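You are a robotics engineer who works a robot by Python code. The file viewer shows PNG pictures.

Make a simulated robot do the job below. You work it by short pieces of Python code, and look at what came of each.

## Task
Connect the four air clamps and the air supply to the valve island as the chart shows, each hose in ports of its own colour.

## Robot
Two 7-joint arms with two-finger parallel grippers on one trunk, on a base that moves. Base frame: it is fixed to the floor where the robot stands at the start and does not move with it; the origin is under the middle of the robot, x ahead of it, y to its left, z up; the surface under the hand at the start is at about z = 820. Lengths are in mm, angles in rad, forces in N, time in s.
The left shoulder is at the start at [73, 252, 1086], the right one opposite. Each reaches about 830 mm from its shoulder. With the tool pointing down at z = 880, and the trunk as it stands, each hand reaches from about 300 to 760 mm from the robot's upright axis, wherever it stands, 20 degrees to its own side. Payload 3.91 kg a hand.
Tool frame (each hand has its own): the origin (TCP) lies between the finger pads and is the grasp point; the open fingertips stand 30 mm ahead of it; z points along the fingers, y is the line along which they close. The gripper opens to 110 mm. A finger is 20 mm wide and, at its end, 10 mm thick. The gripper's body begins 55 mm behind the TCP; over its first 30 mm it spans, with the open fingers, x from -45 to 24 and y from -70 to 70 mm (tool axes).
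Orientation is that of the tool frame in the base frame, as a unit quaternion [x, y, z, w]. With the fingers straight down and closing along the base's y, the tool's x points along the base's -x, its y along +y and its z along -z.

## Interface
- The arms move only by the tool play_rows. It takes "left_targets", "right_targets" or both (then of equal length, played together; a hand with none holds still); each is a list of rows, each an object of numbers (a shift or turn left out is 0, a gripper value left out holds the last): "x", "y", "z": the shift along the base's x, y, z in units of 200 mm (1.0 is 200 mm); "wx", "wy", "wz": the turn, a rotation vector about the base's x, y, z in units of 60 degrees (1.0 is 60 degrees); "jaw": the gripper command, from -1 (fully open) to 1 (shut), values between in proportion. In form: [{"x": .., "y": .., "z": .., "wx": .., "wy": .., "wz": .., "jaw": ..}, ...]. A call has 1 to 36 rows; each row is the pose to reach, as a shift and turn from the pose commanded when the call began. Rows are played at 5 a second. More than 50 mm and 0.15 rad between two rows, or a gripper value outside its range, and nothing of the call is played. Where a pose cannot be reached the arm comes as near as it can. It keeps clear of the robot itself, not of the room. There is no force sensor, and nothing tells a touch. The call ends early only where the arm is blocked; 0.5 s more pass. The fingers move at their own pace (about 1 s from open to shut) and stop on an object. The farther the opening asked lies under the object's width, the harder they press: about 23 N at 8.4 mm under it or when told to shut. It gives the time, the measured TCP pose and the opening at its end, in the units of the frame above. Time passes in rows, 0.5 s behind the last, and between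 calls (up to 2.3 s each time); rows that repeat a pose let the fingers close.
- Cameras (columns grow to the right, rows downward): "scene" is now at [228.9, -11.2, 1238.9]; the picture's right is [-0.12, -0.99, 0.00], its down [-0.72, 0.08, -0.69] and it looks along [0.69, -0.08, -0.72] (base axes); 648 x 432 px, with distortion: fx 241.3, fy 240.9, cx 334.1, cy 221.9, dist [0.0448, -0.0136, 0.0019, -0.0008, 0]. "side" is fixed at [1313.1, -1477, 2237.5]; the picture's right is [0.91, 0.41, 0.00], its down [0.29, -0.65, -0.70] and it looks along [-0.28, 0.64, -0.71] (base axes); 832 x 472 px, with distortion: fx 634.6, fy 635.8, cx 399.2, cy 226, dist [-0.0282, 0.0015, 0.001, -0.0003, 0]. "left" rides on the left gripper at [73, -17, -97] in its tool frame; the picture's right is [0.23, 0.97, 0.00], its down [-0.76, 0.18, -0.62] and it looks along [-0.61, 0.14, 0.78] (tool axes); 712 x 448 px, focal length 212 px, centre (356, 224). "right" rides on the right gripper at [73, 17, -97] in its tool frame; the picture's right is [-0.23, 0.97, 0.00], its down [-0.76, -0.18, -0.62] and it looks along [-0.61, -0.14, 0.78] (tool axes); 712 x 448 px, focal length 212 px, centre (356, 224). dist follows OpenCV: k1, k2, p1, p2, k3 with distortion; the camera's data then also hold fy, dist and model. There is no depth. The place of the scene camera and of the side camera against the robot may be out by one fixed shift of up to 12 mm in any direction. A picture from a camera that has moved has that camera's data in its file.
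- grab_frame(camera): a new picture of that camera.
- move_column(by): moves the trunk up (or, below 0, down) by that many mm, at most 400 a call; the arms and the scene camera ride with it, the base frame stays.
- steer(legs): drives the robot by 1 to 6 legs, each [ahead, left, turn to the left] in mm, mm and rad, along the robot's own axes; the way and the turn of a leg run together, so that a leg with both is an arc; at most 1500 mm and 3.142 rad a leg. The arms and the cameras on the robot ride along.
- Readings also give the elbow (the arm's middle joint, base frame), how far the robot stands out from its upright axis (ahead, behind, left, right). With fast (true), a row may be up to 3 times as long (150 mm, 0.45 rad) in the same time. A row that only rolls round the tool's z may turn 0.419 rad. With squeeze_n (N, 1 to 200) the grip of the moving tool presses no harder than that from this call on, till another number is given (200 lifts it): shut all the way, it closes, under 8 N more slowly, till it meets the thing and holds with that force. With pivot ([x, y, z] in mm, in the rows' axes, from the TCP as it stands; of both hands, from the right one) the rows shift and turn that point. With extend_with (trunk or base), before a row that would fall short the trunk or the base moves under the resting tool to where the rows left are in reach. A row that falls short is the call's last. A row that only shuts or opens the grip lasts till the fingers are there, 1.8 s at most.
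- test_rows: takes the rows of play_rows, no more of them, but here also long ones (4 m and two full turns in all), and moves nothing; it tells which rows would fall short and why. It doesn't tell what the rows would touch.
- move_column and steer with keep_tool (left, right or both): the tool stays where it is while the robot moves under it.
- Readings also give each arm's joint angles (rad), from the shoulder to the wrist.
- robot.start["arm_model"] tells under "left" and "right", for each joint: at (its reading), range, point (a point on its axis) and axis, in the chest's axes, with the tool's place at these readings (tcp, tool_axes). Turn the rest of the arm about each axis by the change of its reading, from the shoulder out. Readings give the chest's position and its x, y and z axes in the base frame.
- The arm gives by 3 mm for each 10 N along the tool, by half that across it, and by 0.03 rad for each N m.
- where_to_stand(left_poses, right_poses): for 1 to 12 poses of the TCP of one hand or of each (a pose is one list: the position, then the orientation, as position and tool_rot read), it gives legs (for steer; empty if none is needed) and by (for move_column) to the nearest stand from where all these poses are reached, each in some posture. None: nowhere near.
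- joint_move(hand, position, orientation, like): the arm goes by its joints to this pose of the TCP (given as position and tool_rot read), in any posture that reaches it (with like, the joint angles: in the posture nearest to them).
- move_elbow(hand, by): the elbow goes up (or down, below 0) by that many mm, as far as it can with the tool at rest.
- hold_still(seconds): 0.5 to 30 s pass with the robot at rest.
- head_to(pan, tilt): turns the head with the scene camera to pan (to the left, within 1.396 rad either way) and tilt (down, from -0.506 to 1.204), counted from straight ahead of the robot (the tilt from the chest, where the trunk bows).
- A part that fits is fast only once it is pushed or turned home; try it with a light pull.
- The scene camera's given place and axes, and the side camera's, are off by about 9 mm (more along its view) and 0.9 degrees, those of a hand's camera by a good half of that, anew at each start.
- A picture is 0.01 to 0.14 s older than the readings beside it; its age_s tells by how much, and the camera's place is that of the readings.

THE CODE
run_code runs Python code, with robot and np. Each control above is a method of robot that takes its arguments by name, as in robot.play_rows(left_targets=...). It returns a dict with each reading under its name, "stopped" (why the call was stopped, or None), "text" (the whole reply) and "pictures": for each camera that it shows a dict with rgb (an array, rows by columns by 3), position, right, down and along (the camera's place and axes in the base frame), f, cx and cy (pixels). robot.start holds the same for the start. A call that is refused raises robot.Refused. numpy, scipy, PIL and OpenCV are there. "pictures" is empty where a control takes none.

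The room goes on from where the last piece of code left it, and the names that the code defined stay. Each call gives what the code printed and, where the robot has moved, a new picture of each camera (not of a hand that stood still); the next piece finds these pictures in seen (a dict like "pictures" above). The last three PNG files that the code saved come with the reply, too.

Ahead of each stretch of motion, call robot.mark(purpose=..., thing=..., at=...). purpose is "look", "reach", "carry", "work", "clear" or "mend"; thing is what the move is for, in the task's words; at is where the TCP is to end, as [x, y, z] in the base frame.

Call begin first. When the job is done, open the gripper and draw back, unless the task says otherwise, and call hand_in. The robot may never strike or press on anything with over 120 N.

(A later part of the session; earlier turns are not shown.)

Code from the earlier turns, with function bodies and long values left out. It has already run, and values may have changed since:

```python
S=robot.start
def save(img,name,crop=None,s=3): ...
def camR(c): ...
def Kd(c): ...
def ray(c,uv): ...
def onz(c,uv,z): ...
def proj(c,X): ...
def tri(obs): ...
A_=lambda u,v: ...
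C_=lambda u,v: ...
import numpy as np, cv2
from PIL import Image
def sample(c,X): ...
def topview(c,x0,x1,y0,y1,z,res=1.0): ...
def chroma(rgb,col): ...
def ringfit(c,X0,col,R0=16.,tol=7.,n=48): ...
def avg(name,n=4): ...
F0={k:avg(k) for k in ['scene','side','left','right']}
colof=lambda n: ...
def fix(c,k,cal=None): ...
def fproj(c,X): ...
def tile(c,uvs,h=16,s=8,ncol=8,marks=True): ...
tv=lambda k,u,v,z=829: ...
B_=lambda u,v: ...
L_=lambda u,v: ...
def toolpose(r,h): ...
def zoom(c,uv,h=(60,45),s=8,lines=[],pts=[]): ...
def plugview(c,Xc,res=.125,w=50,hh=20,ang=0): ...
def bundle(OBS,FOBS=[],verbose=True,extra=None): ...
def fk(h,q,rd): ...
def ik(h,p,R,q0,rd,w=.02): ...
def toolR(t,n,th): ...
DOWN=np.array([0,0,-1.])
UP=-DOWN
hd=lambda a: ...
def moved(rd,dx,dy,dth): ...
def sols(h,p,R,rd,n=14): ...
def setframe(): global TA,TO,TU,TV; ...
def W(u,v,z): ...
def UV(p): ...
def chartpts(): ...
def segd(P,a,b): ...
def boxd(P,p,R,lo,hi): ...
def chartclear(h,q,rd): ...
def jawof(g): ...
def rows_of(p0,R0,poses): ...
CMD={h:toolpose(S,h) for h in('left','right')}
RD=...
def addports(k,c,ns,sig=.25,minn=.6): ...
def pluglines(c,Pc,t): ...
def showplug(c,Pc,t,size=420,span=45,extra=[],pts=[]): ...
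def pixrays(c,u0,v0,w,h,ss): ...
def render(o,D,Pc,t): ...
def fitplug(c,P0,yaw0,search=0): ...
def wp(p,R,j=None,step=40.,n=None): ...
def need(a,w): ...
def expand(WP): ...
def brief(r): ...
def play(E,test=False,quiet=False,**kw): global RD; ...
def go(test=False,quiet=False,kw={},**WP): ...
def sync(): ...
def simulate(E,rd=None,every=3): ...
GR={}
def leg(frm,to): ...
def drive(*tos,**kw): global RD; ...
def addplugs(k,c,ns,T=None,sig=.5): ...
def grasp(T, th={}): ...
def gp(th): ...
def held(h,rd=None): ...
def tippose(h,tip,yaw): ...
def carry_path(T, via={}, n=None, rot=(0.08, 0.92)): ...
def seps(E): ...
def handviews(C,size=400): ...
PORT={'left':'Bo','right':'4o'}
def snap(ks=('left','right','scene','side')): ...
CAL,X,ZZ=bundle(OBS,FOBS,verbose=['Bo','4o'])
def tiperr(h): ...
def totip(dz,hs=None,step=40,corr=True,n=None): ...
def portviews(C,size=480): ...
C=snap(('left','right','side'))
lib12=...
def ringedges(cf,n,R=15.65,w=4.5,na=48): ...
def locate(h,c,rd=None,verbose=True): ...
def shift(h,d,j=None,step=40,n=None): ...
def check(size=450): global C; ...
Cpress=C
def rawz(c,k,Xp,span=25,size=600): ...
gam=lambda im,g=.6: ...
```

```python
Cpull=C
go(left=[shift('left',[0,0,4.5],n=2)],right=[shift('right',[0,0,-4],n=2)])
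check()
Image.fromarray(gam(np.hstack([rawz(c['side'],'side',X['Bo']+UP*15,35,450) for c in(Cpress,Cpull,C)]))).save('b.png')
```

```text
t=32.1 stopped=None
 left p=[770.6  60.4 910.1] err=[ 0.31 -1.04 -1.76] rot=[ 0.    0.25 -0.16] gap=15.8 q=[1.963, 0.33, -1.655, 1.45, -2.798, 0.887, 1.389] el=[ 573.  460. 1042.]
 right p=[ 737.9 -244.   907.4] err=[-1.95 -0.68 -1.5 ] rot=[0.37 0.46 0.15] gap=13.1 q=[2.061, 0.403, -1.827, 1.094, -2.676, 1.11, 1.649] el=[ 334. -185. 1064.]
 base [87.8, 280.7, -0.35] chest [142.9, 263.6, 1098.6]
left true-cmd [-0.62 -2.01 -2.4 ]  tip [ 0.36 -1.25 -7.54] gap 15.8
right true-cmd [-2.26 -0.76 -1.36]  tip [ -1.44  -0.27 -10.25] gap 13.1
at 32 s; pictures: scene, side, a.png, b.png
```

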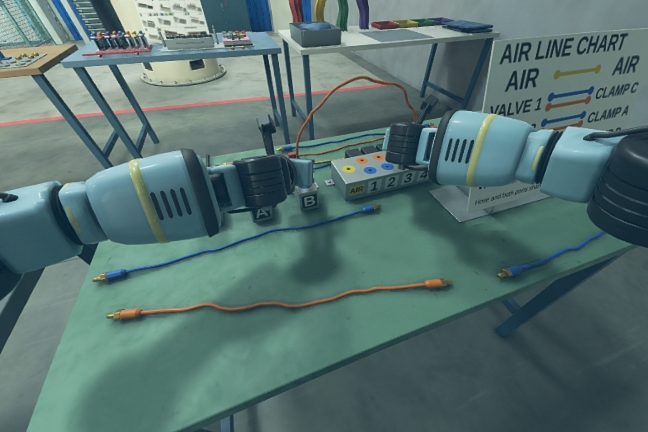

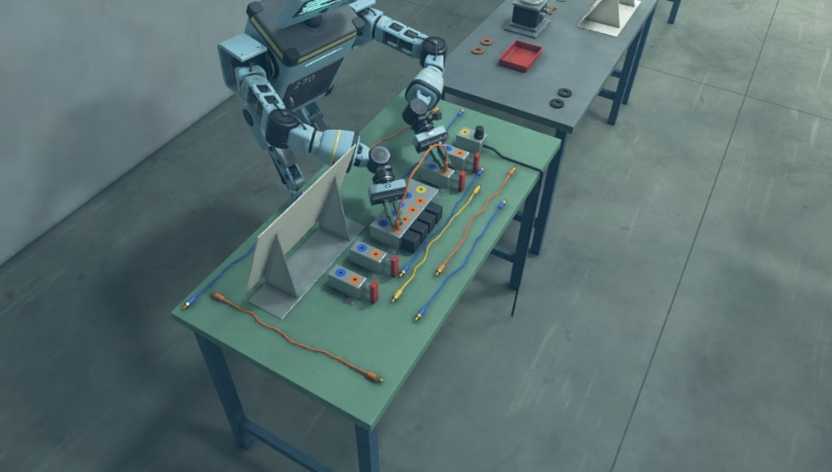

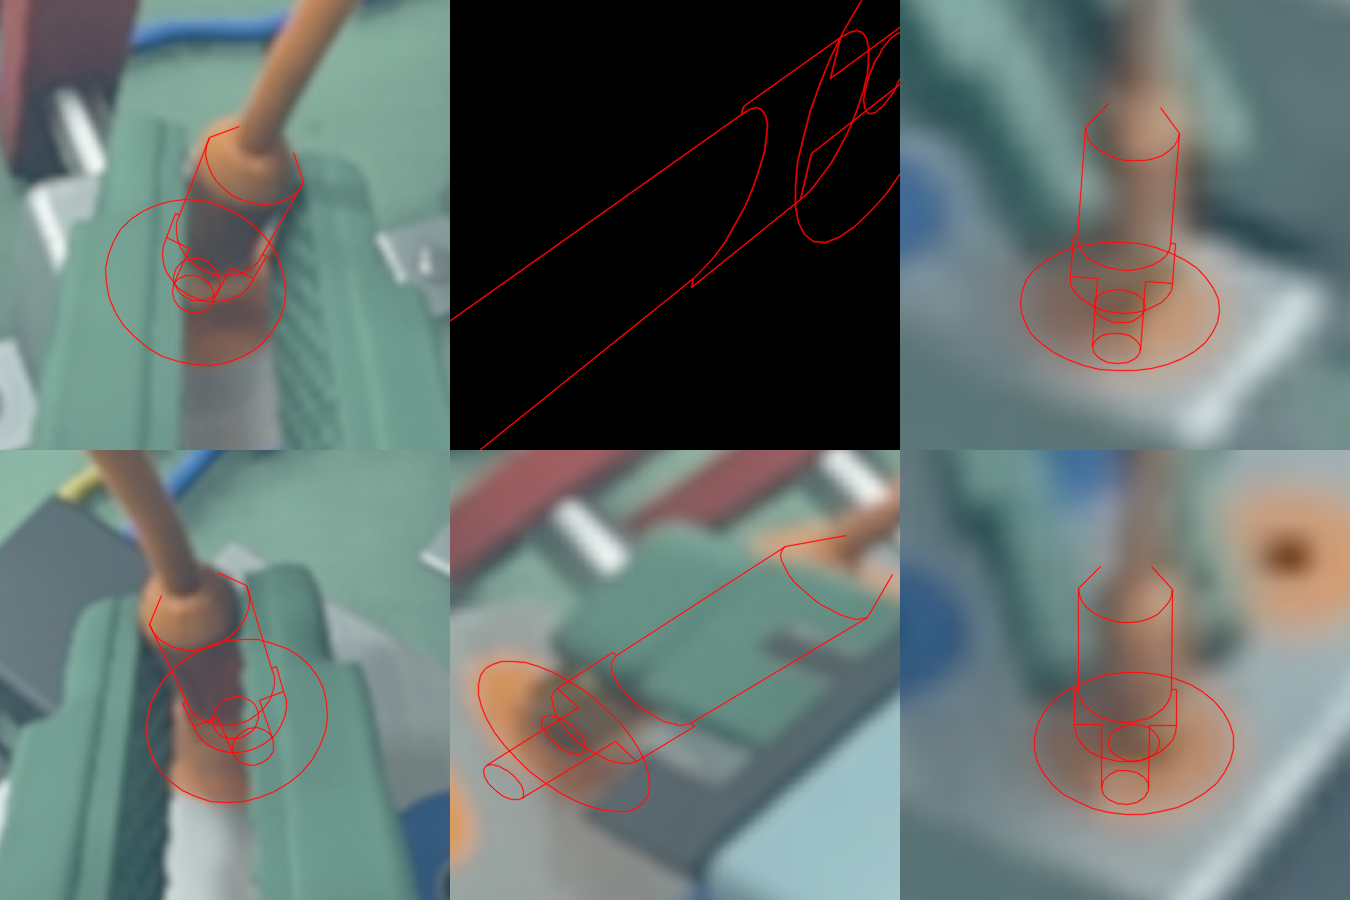

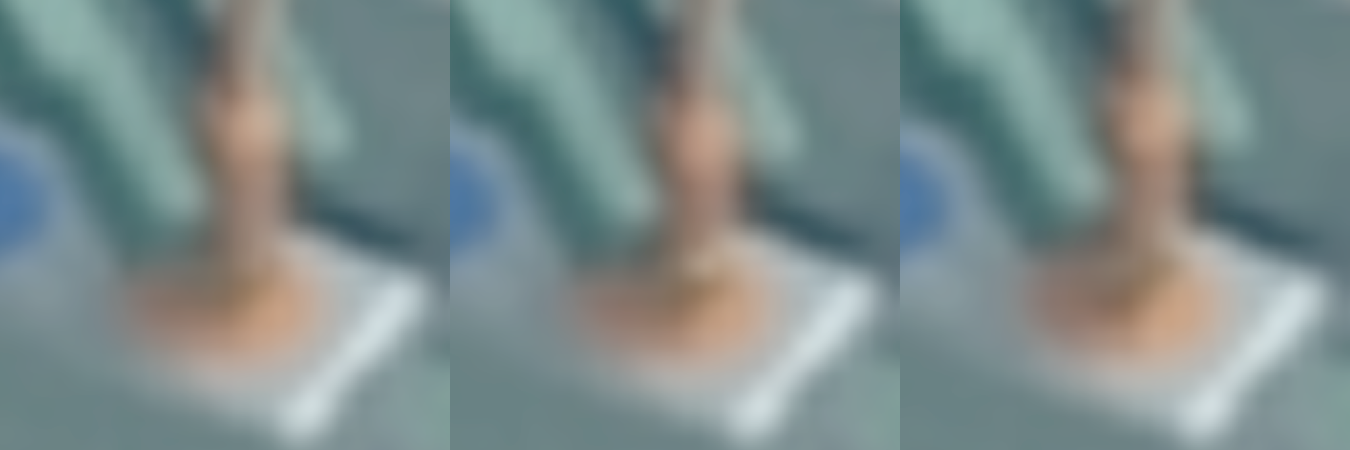

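```python
for h in PORT:
    p,R=toolpose(RD,h); c=C[h]; print(h,(c['position']-p)@R,c['along']@R)
p,R=toolpose(S,'left'); print((F0['left']['position']-p)@R,F0['left']['along']@R)
def ref_view(h,c,depths=(14,),size=480):
    p,R,cf=locate(h,c,verbose=False); Xp=X[PORT[h]]
    ex=[[Xp+r*hd(a) for a in range(0,361,10)] for r in(15.6,)]+[[Xp+UP*35+3.2*hd(a) for a in range(0,361,10)]]
    return showplug(cf,Xp+UP*19,DOWN,size,30,ex)
Image.fromarray(gam(np.vstack([np.hstack([ref_view(h,c[h]) for c in(Cpress,Cpull,C)]) for h in PORT]),.7)).save('a.png')
```

```text
left [ 74.07 -17.77 -97.91] [-0.61  0.14  0.78]
right [ 73.32  15.94 -96.99] [-0.61 -0.14  0.78]
[ 73.3  -17.29 -97.47] [-0.61  0.14  0.78]
at 32 s; pictures: a.png
```

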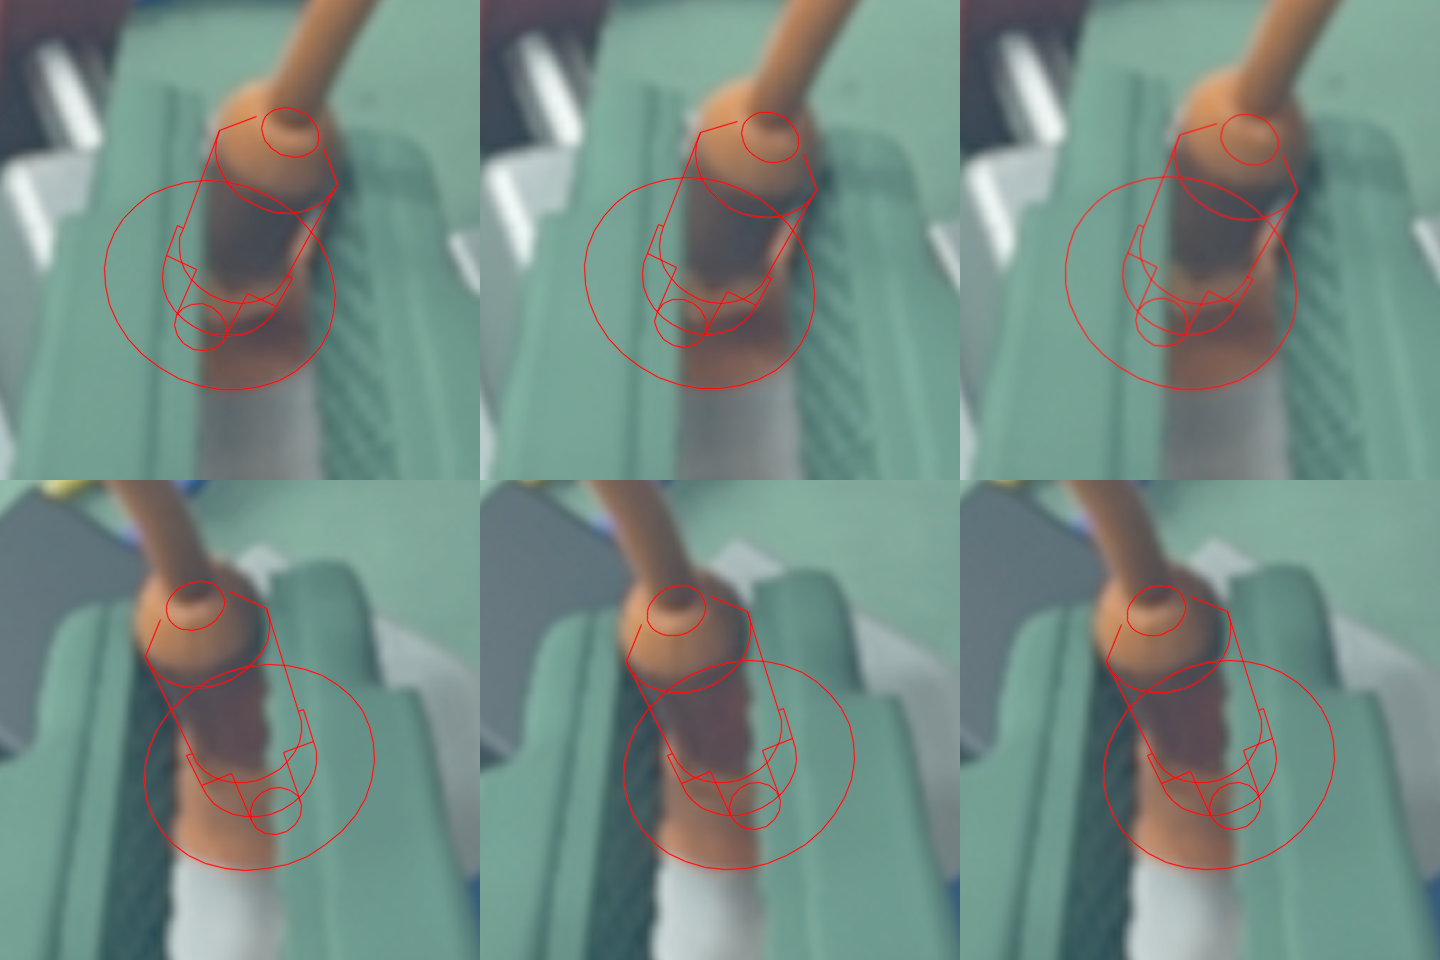

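```python
MOUNT={}
for h in('left','right'):
    p,R=toolpose(S,h); c=F0[h]; U,_,Vt=np.linalg.svd(camR(c)); MOUNT[h]=((c['position']-p)@R,R.T@U@Vt)
def tcp_from_cam(h,c):
    U,_,Vt=np.linalg.svd(camR(c)); R=U@Vt@MOUNT[h][1].T; return c['position']-R@MOUNT[h][0],R
exec(lib12.replace("p,R=toolpose(rd or RD,h); cf0","p,R=tcp_from_cam(h,c); cf0"))
for c in(Cpress,Cpull,C):
    for h in PORT:
        p,R,cf=locate(h,c[h],verbose=False); print(h,'cam-tcp',tcp_from_cam(h,c[h])[0],'located',p,'tip',p+R@(GR[h][0]+33*GR[h][1])-X[PORT[h]])
robot.mark(purpose='work',thing='orange hose into clamp B',at=(CMD['left'][0]-UP*8).round(1).tolist())
go(left=[shift('left',[0,0,-15.5],n=4),shift('left',[0,0,-15.5],n=2)])
check()
Image.fromarray(gam(np.hstack([ref_view(h,C[h]) for h in PORT]),.7)).save('b.png')
```

```text
left cam-tcp [769.12  60.68 908.15] located [769.14  60.57 906.76] tip [ 0.71 -0.58 -9.67]
right cam-tcp [ 738.19 -241.93  908.19] located [ 737.67 -242.58  908.85] tip [-0.51  0.15 -8.16]
left cam-tcp [770.97  59.12 907.79] located [769.87  60.13 907.1 ] tip [ 0.57 -0.5  -9.91]
right cam-tcp [ 738.46 -243.04  906.73] located [ 738.41 -243.46  907.48] tip [ -0.87   0.39 -10.42]
left cam-tcp [770.66  61.15 910.8 ] located [769.74  60.18 910.16] tip [ 0.36 -0.38 -6.91]
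right cam-tcp [ 738.74 -242.99  908.6 ] located [ 738.43 -243.07  908.74] tip [-0.64  0.68 -9.04]
t=33.4 stopped=None
 left p=[770.6  60.6 902.8] err=[ 0.31 -0.84  6.44] rot=[-0.5  -0.72 -0.27] gap=15.8 q=[1.937, 0.326, -1.649, 1.442, -2.848, 0.883, 1.407] el=[ 571.  459. 1031.]
 right p=[ 737.8 -244.   907.3] err=[-2.05 -0.68 -1.6 ] rot=[0.21 0.26 0.25] gap=13.1 q=[2.059, 0.401, -1.827, 1.091, -2.679, 1.107, 1.653] el=[ 337. -185. 1066.]
 base [87.8, 280.7, -0.35] chest [141.0, 263.3, 1098.3]
left true-cmd [-0.64 -1.41  6.79]  tip [  1.04  -0.85 -13.45] gap 15.8
right true-cmd [-1.92  0.03 -0.35]  tip [-1.04  0.46 -9.19] gap 13.1
at 33 s; pictures: scene, left, side, a.png, b.png
```

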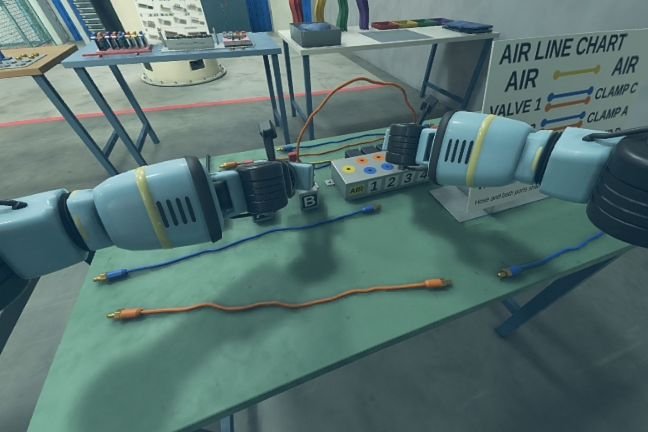

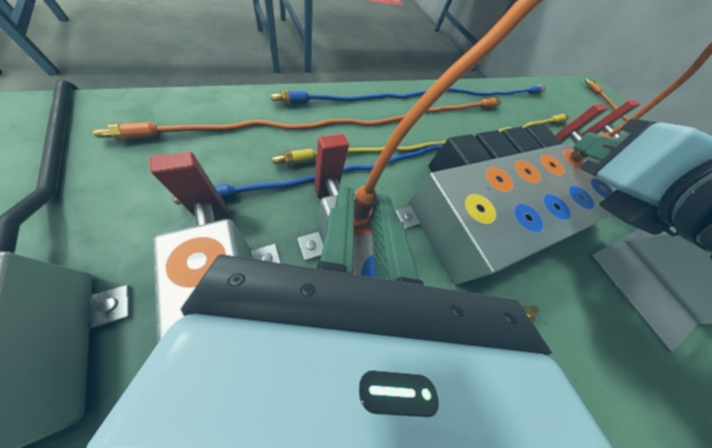

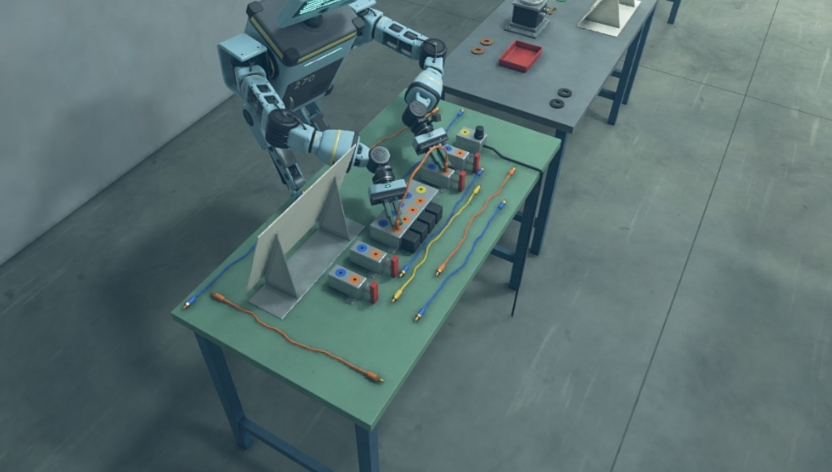

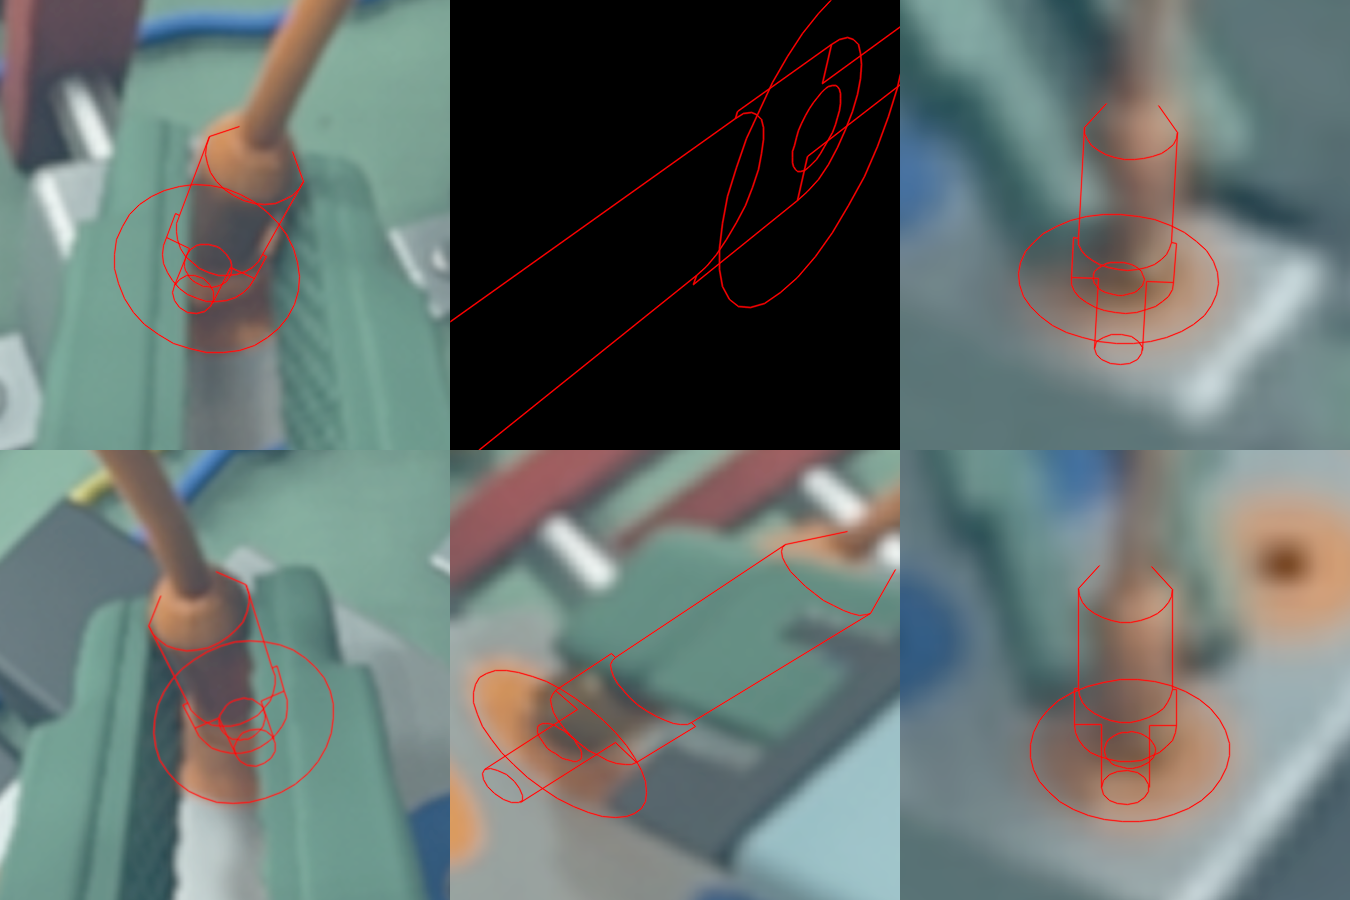

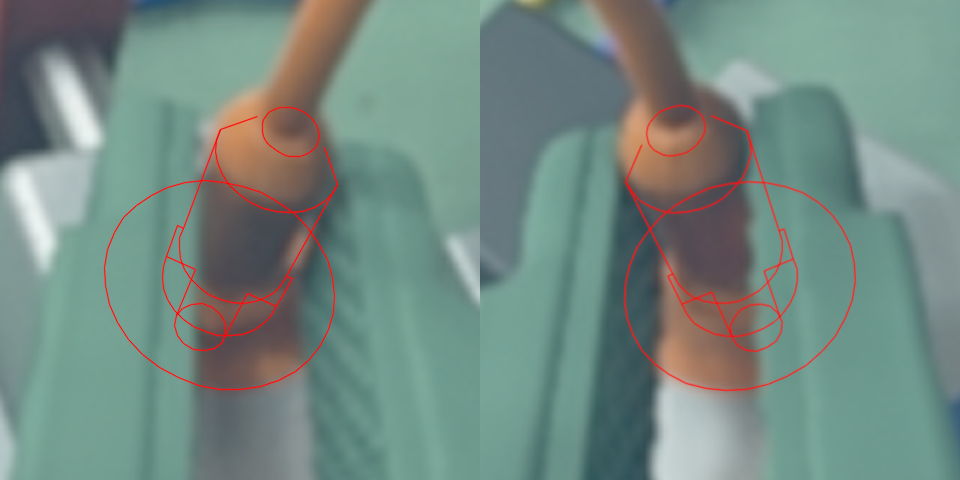

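```python
go(left=[shift('left',[0,0,11.5],n=3)])
check()
Image.fromarray(gam(np.hstack([ref_view(h,C[h]) for h in PORT]),.7)).save('b.png')
```

```text
t=34.2 stopped=None
 left p=[770.9  60.5 903.2] err=[ 0.61 -0.94 -4.66] rot=[ 0.14  0.37 -0.09] gap=15.8 q=[1.946, 0.326, -1.648, 1.442, -2.813, 0.887, 1.388] el=[ 570.  459. 1038.]
 right p=[ 737.9 -244.   907.4] err=[-1.95 -0.68 -1.5 ] rot=[0.37 0.46 0.15] gap=13.1 q=[2.061, 0.403, -1.827, 1.096, -2.677, 1.11, 1.651] el=[ 336. -189. 1070.]
 base [87.8, 280.6, -0.35] chest [142.5, 262.4, 1097.3]
left true-cmd [-0.22 -1.53 -4.41]  tip [  0.74  -0.6  -13.62] gap 15.8
right true-cmd [-1.31  0.24 -0.05]  tip [-0.58  0.67 -8.94] gap 13.1
at 34 s; pictures: scene, side, a.png, b.png
```

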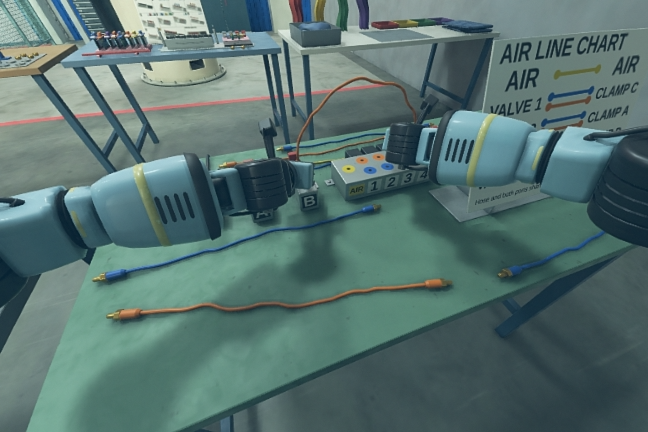

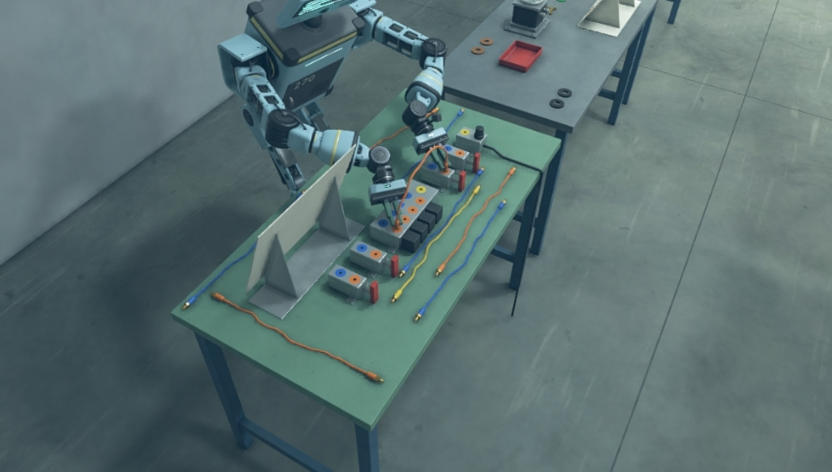

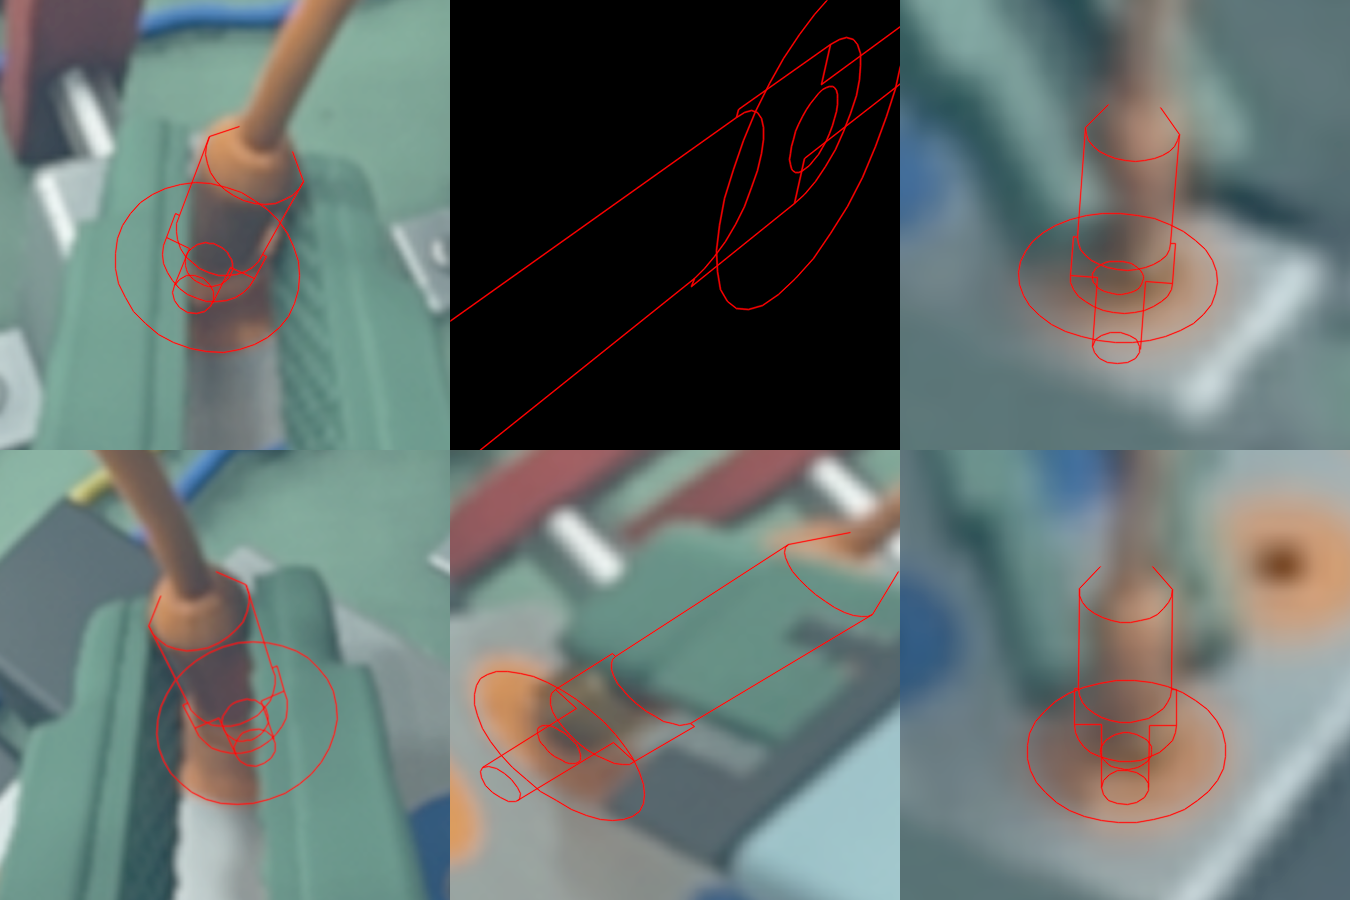

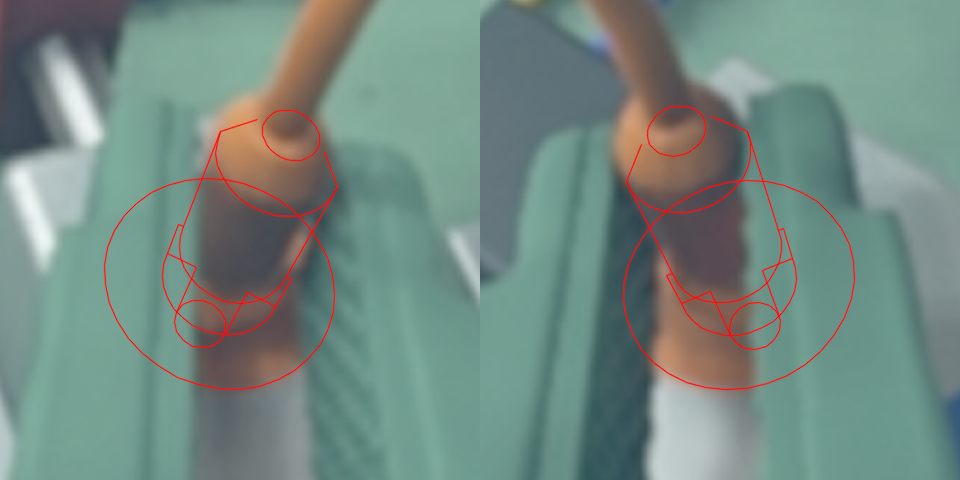

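```python
robot.mark(purpose='work',thing='orange hose into valve 4',at=(CMD['right'][0]-UP*5).round(1).tolist())
go(left=[shift('left',[0,0,-4.5],n=2),shift('left',[0,0,-4.5],jawof(30),n=4)],right=[shift('right',[0,0,-7],n=2),shift('right',[0,0,-12.5],n=2),shift('right',[0,0,-12.5],n=2)])
check()
Image.fromarray(gam(np.hstack([ref_view(h,C[h]) for h in PORT]),.7)).save('b.png')
```

```text
t=36.5 stopped=None
 left p=[769.9  59.6 904. ] err=[-0.39 -1.84  0.64] rot=[-0.2  -0.28 -0.32] gap=29.7 q=[1.939, 0.321, -1.644, 1.435, -2.834, 0.883, 1.395] el=[ 570.  457. 1032.]
 right p=[ 737.9 -243.2  907.8] err=[-1.95  0.12 11.4 ] rot=[-0.69 -0.49 -0.24] gap=13.1 q=[2.049, 0.394, -1.829, 1.084, -2.707, 1.112, 1.674] el=[ 333. -184. 1065.]
 base [87.8, 280.7, -0.35] chest [141.8, 262.5, 1097.7]
left true-cmd [-1.42 -1.9   0.62]  tip [  0.04  -1.21 -12.78] gap 29.7
right true-cmd [-2.36  0.95 10.85]  tip [-1.03  0.57 -9.98] gap 13.1
at 37 s; pictures: scene, left, side, a.png, b.png
```

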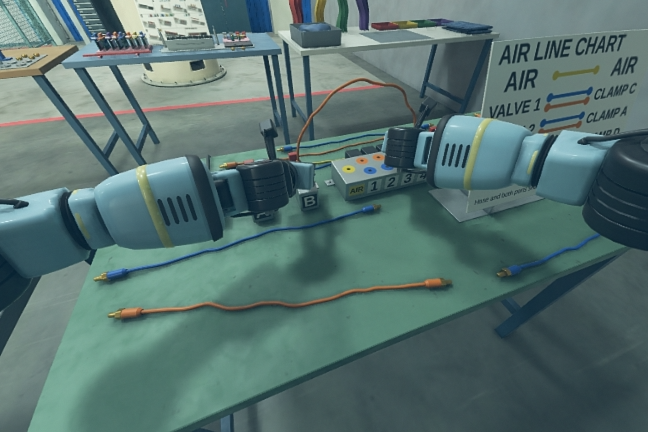

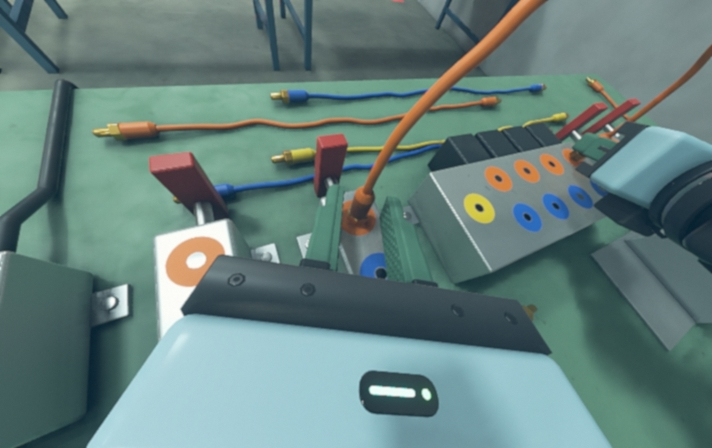

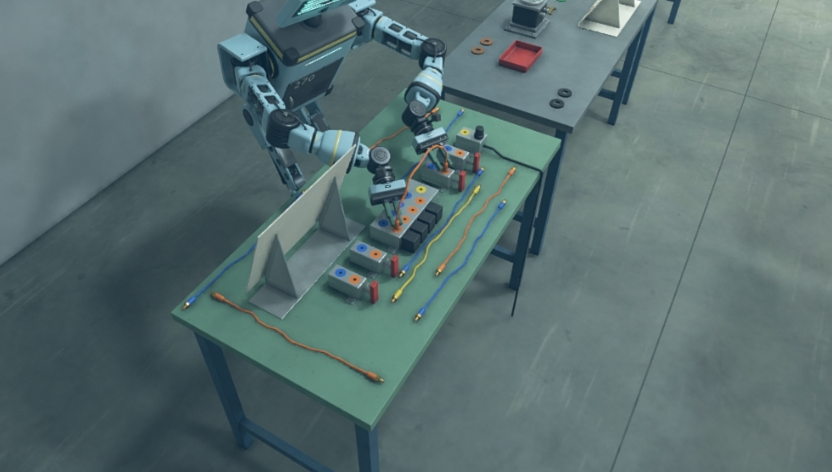

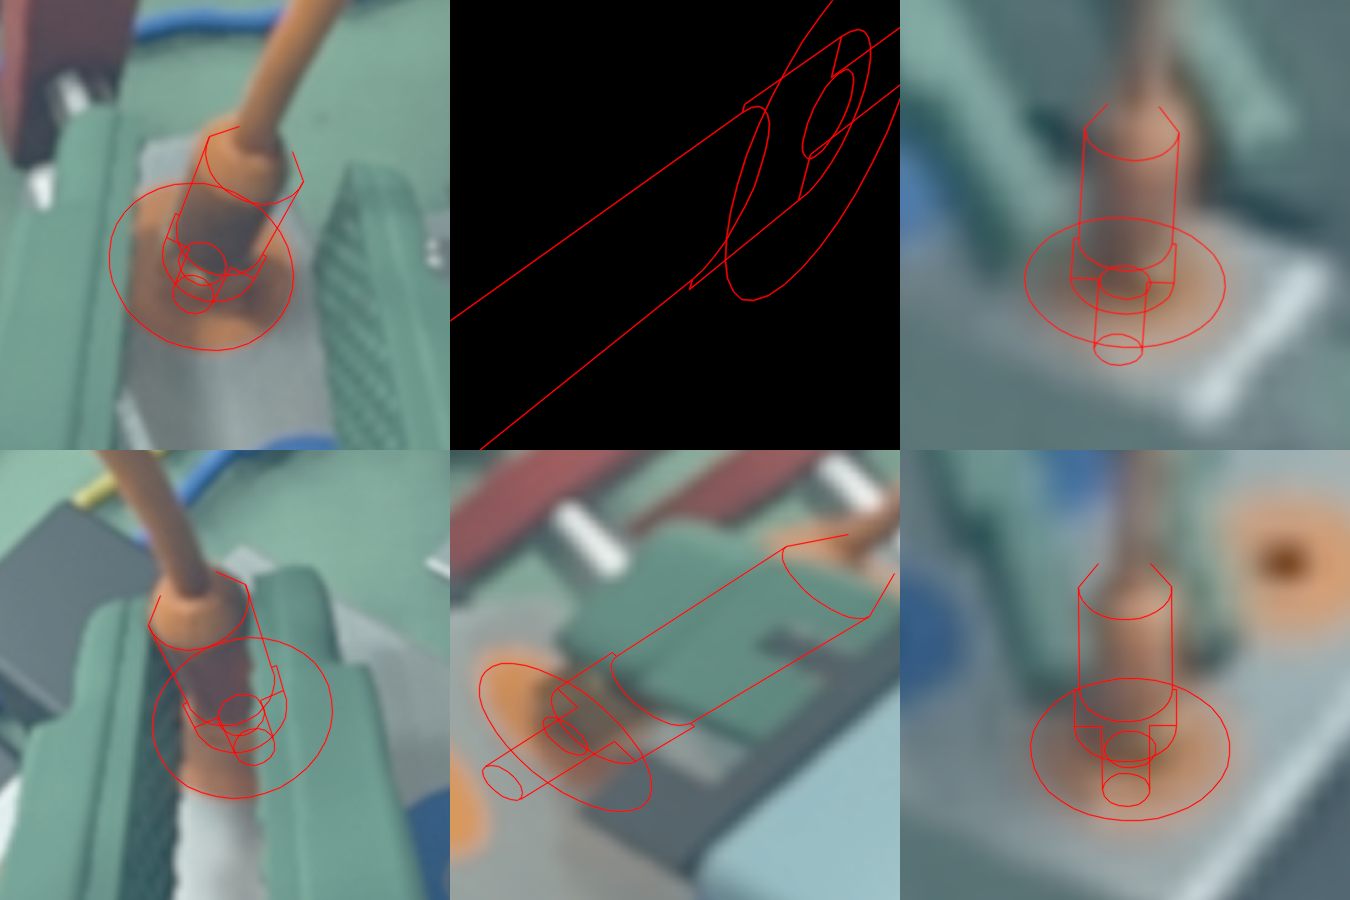

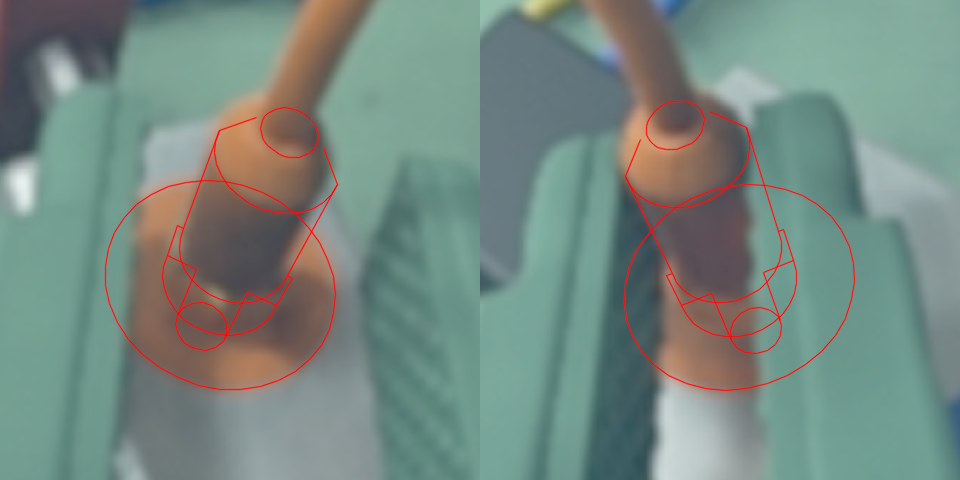

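```python
go(right=[shift('right',[0,0,19],n=4)])
check()
```

```text
t=37.8 stopped=None
 left p=[770.3  58.8 903.6] err=[ 0.01 -2.64  0.24] rot=[-0.2  -0.28 -0.32] gap=29.7 q=[1.951, 0.319, -1.667, 1.433, -2.833, 0.876, 1.414] el=[ 570.  456. 1037.]
 right p=[ 741.3 -242.5  916.9] err=[1.45 0.82 1.5 ] rot=[-0.2  -0.19  0.12] gap=13.1 q=[2.068, 0.403, -1.817, 1.098, -2.684, 1.119, 1.646] el=[ 333. -182. 1070.]
 base [87.8, 280.7, -0.35] chest [140.9, 263.9, 1099.2]
left true-cmd [-0.54 -2.59 -0.07]  tip [  0.8   -1.82 -13.55] gap 29.7
right true-cmd [-0.87  1.65  4.24]  tip [0.31 1.75 2.15] gap 13.1
at 38 s; pictures: scene, right, side, a.png
```

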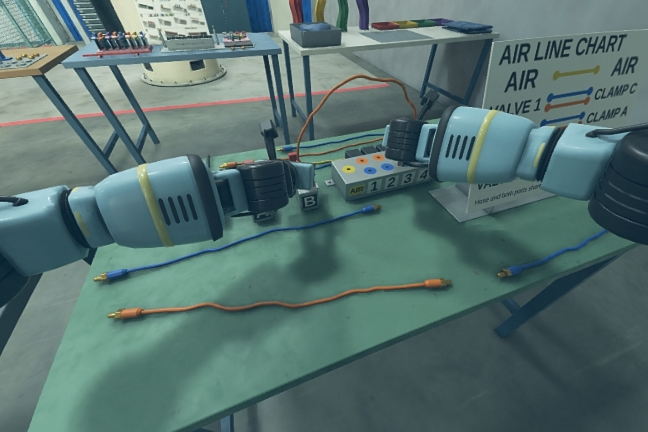

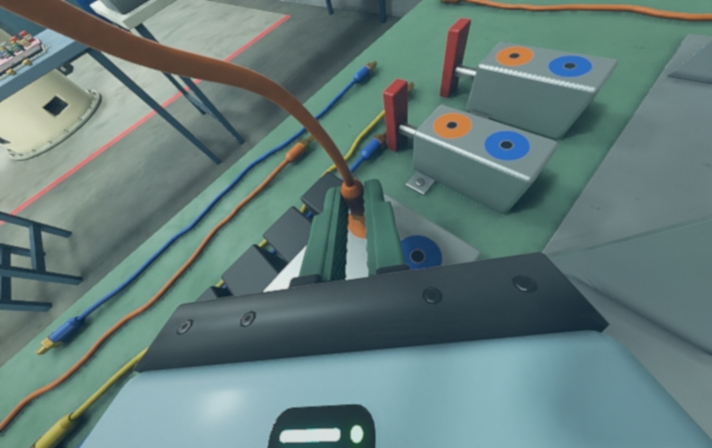

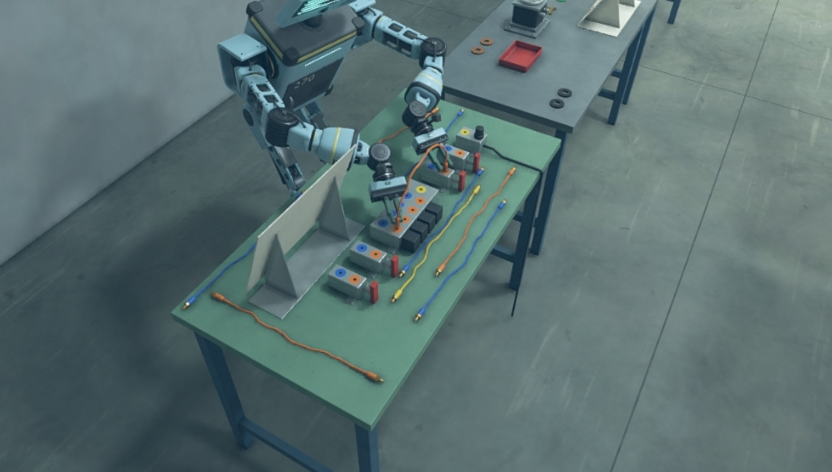

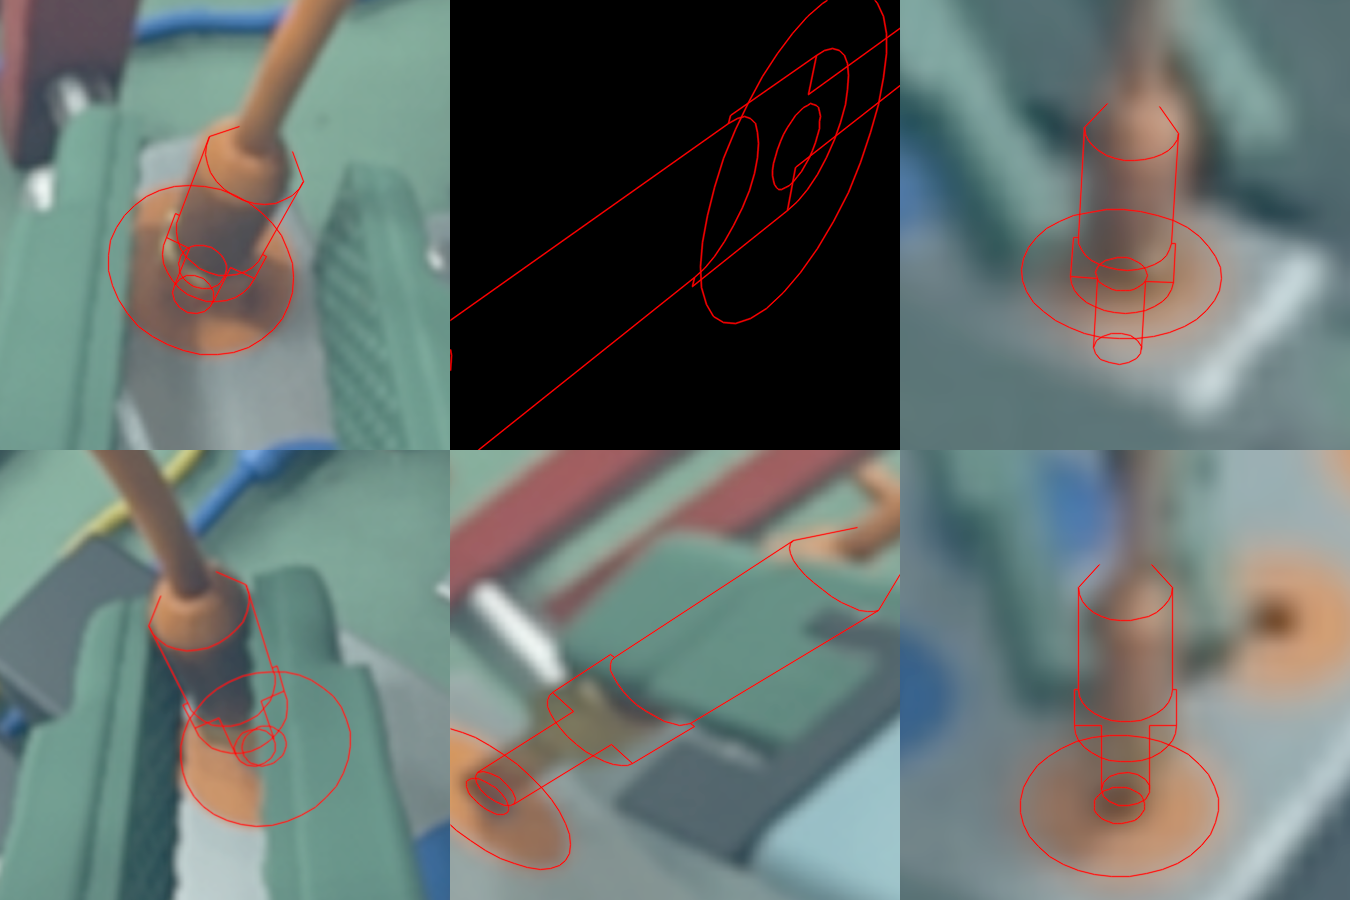

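```python
robot.mark(purpose='work',thing='orange hose into valve 4',at=(CMD['right'][0]-UP*8).round(1).tolist())
d=np.array([-1,-.8,0])
go(right=[shift('right',d+UP*6,n=2),shift('right',d-UP*2,n=2),shift('right',d-UP*19.5,n=5),shift('right',d-UP*19.5,n=2)])
check()
Cp2=C
```

```text
t=40.0 stopped=None
 left p=[769.8  59.1 903.4] err=[-0.49 -2.34  0.04] rot=[-0.2  -0.28 -0.32] gap=29.7 q=[1.951, 0.318, -1.667, 1.431, -2.833, 0.876, 1.414] el=[ 571.  455. 1036.]
 right p=[ 738.  -243.4  904.5] err=[-0.85  0.72  8.6 ] rot=[-0.85 -0.8   0.03] gap=13.1 q=[2.04, 0.401, -1.819, 1.091, -2.726, 1.11, 1.677] el=[ 336. -182. 1060.]
 base [87.8, 280.7, -0.35] chest [140.4, 264.4, 1099.1]
left true-cmd [-0.85 -2.1  -0.53]  tip [  0.49  -1.37 -14.  ] gap 29.7
right true-cmd [-1.42  2.51 10.16]  tip [ -0.78   1.33 -11.04] gap 13.1
at 40 s; pictures: scene, right, side, a.png
```

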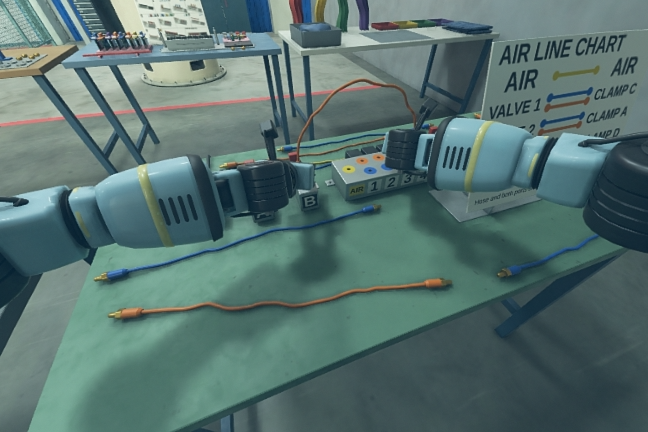

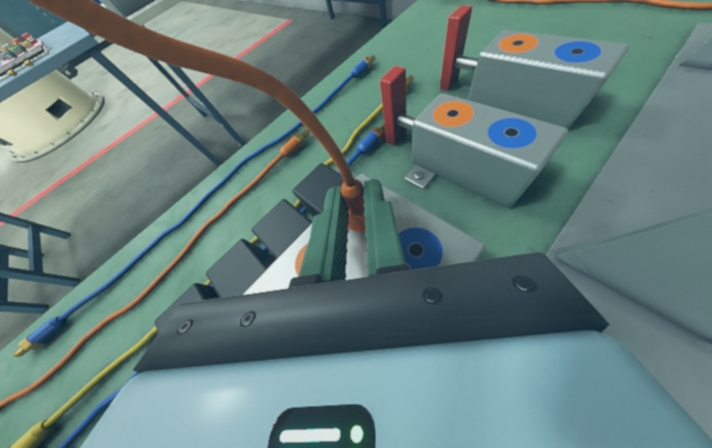

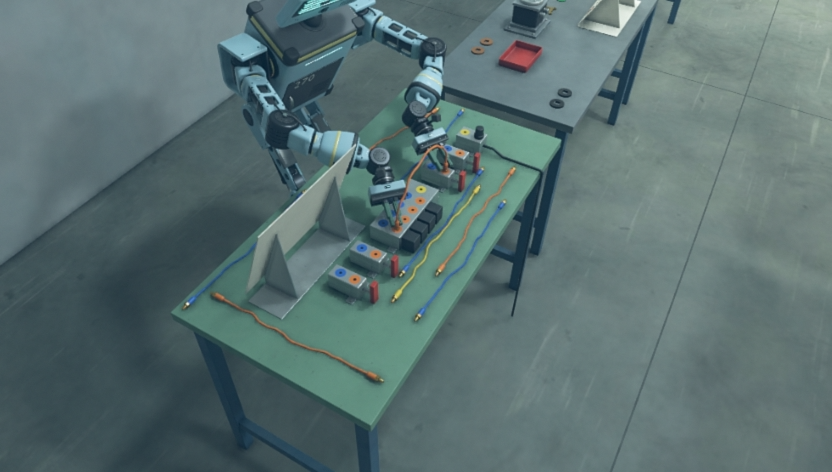

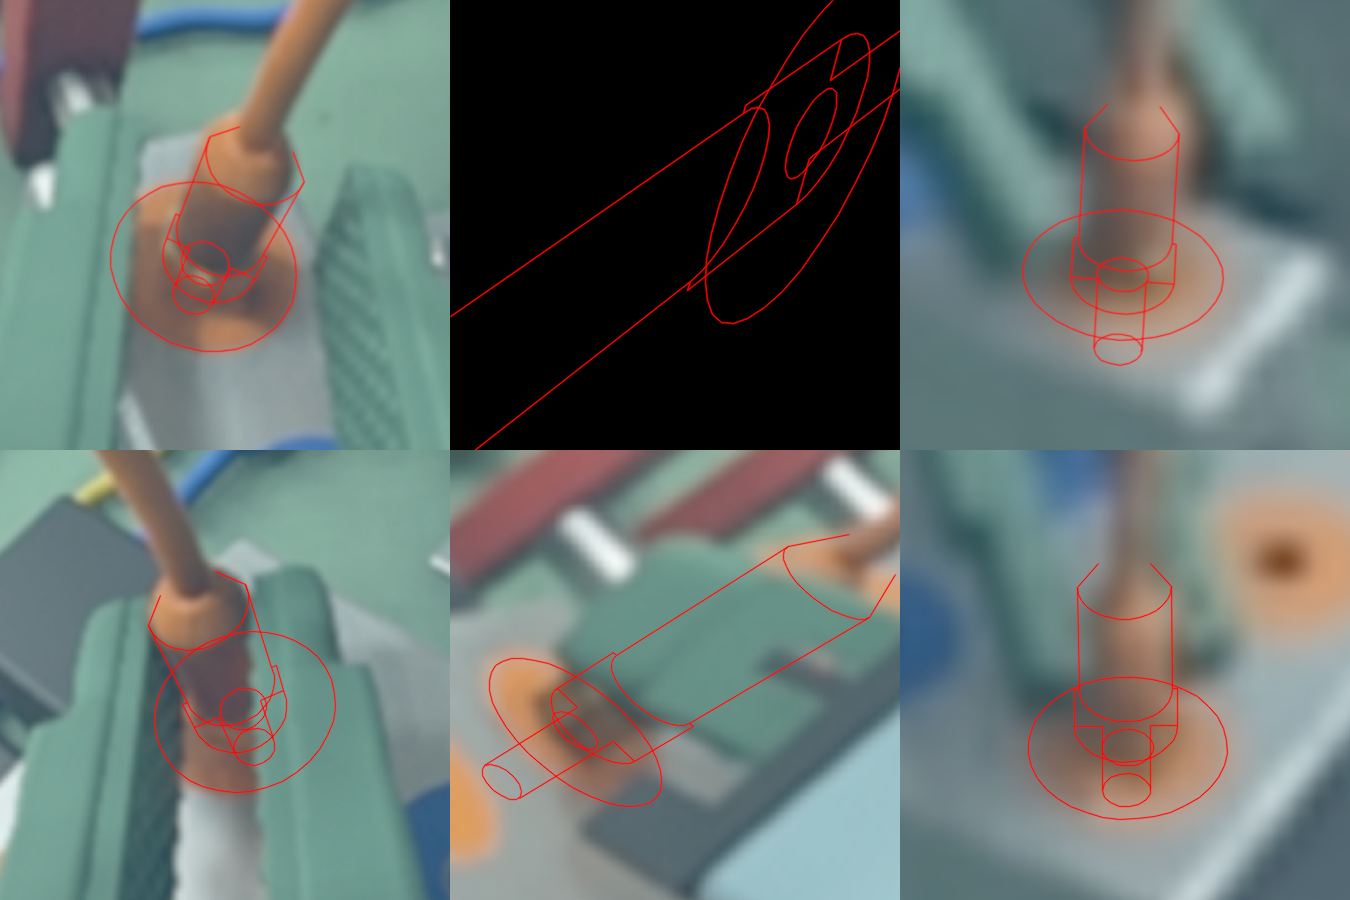

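```python
go(right=[shift('right',[0,0,16.5],n=4)])
check()
```

```text
t=41.3 stopped=None
 left p=[771.4  58.  902.2] err=[ 1.11 -3.44 -1.16] rot=[-0.2  -0.28 -0.32] gap=29.7 q=[1.951, 0.319, -1.667, 1.433, -2.831, 0.878, 1.414] el=[ 571.  455. 1036.]
 right p=[ 739.4 -243.3  908.6] err=[ 0.55  0.82 -3.8 ] rot=[ 0.38  0.57 -0.02] gap=13.1 q=[2.053, 0.407, -1.806, 1.096, -2.684, 1.114, 1.639] el=[ 333. -187. 1064.]
 base [87.8, 280.7, -0.35] chest [141.3, 263.2, 1099.3]
left true-cmd [ 0.54 -3.42 -1.15]  tip [  1.88  -2.62 -14.64] gap 29.7
right true-cmd [-0.45  0.4  -3.84]  tip [-0.75  0.12 -9.28] gap 13.1
at 41 s; pictures: scene, right, side, a.png
```

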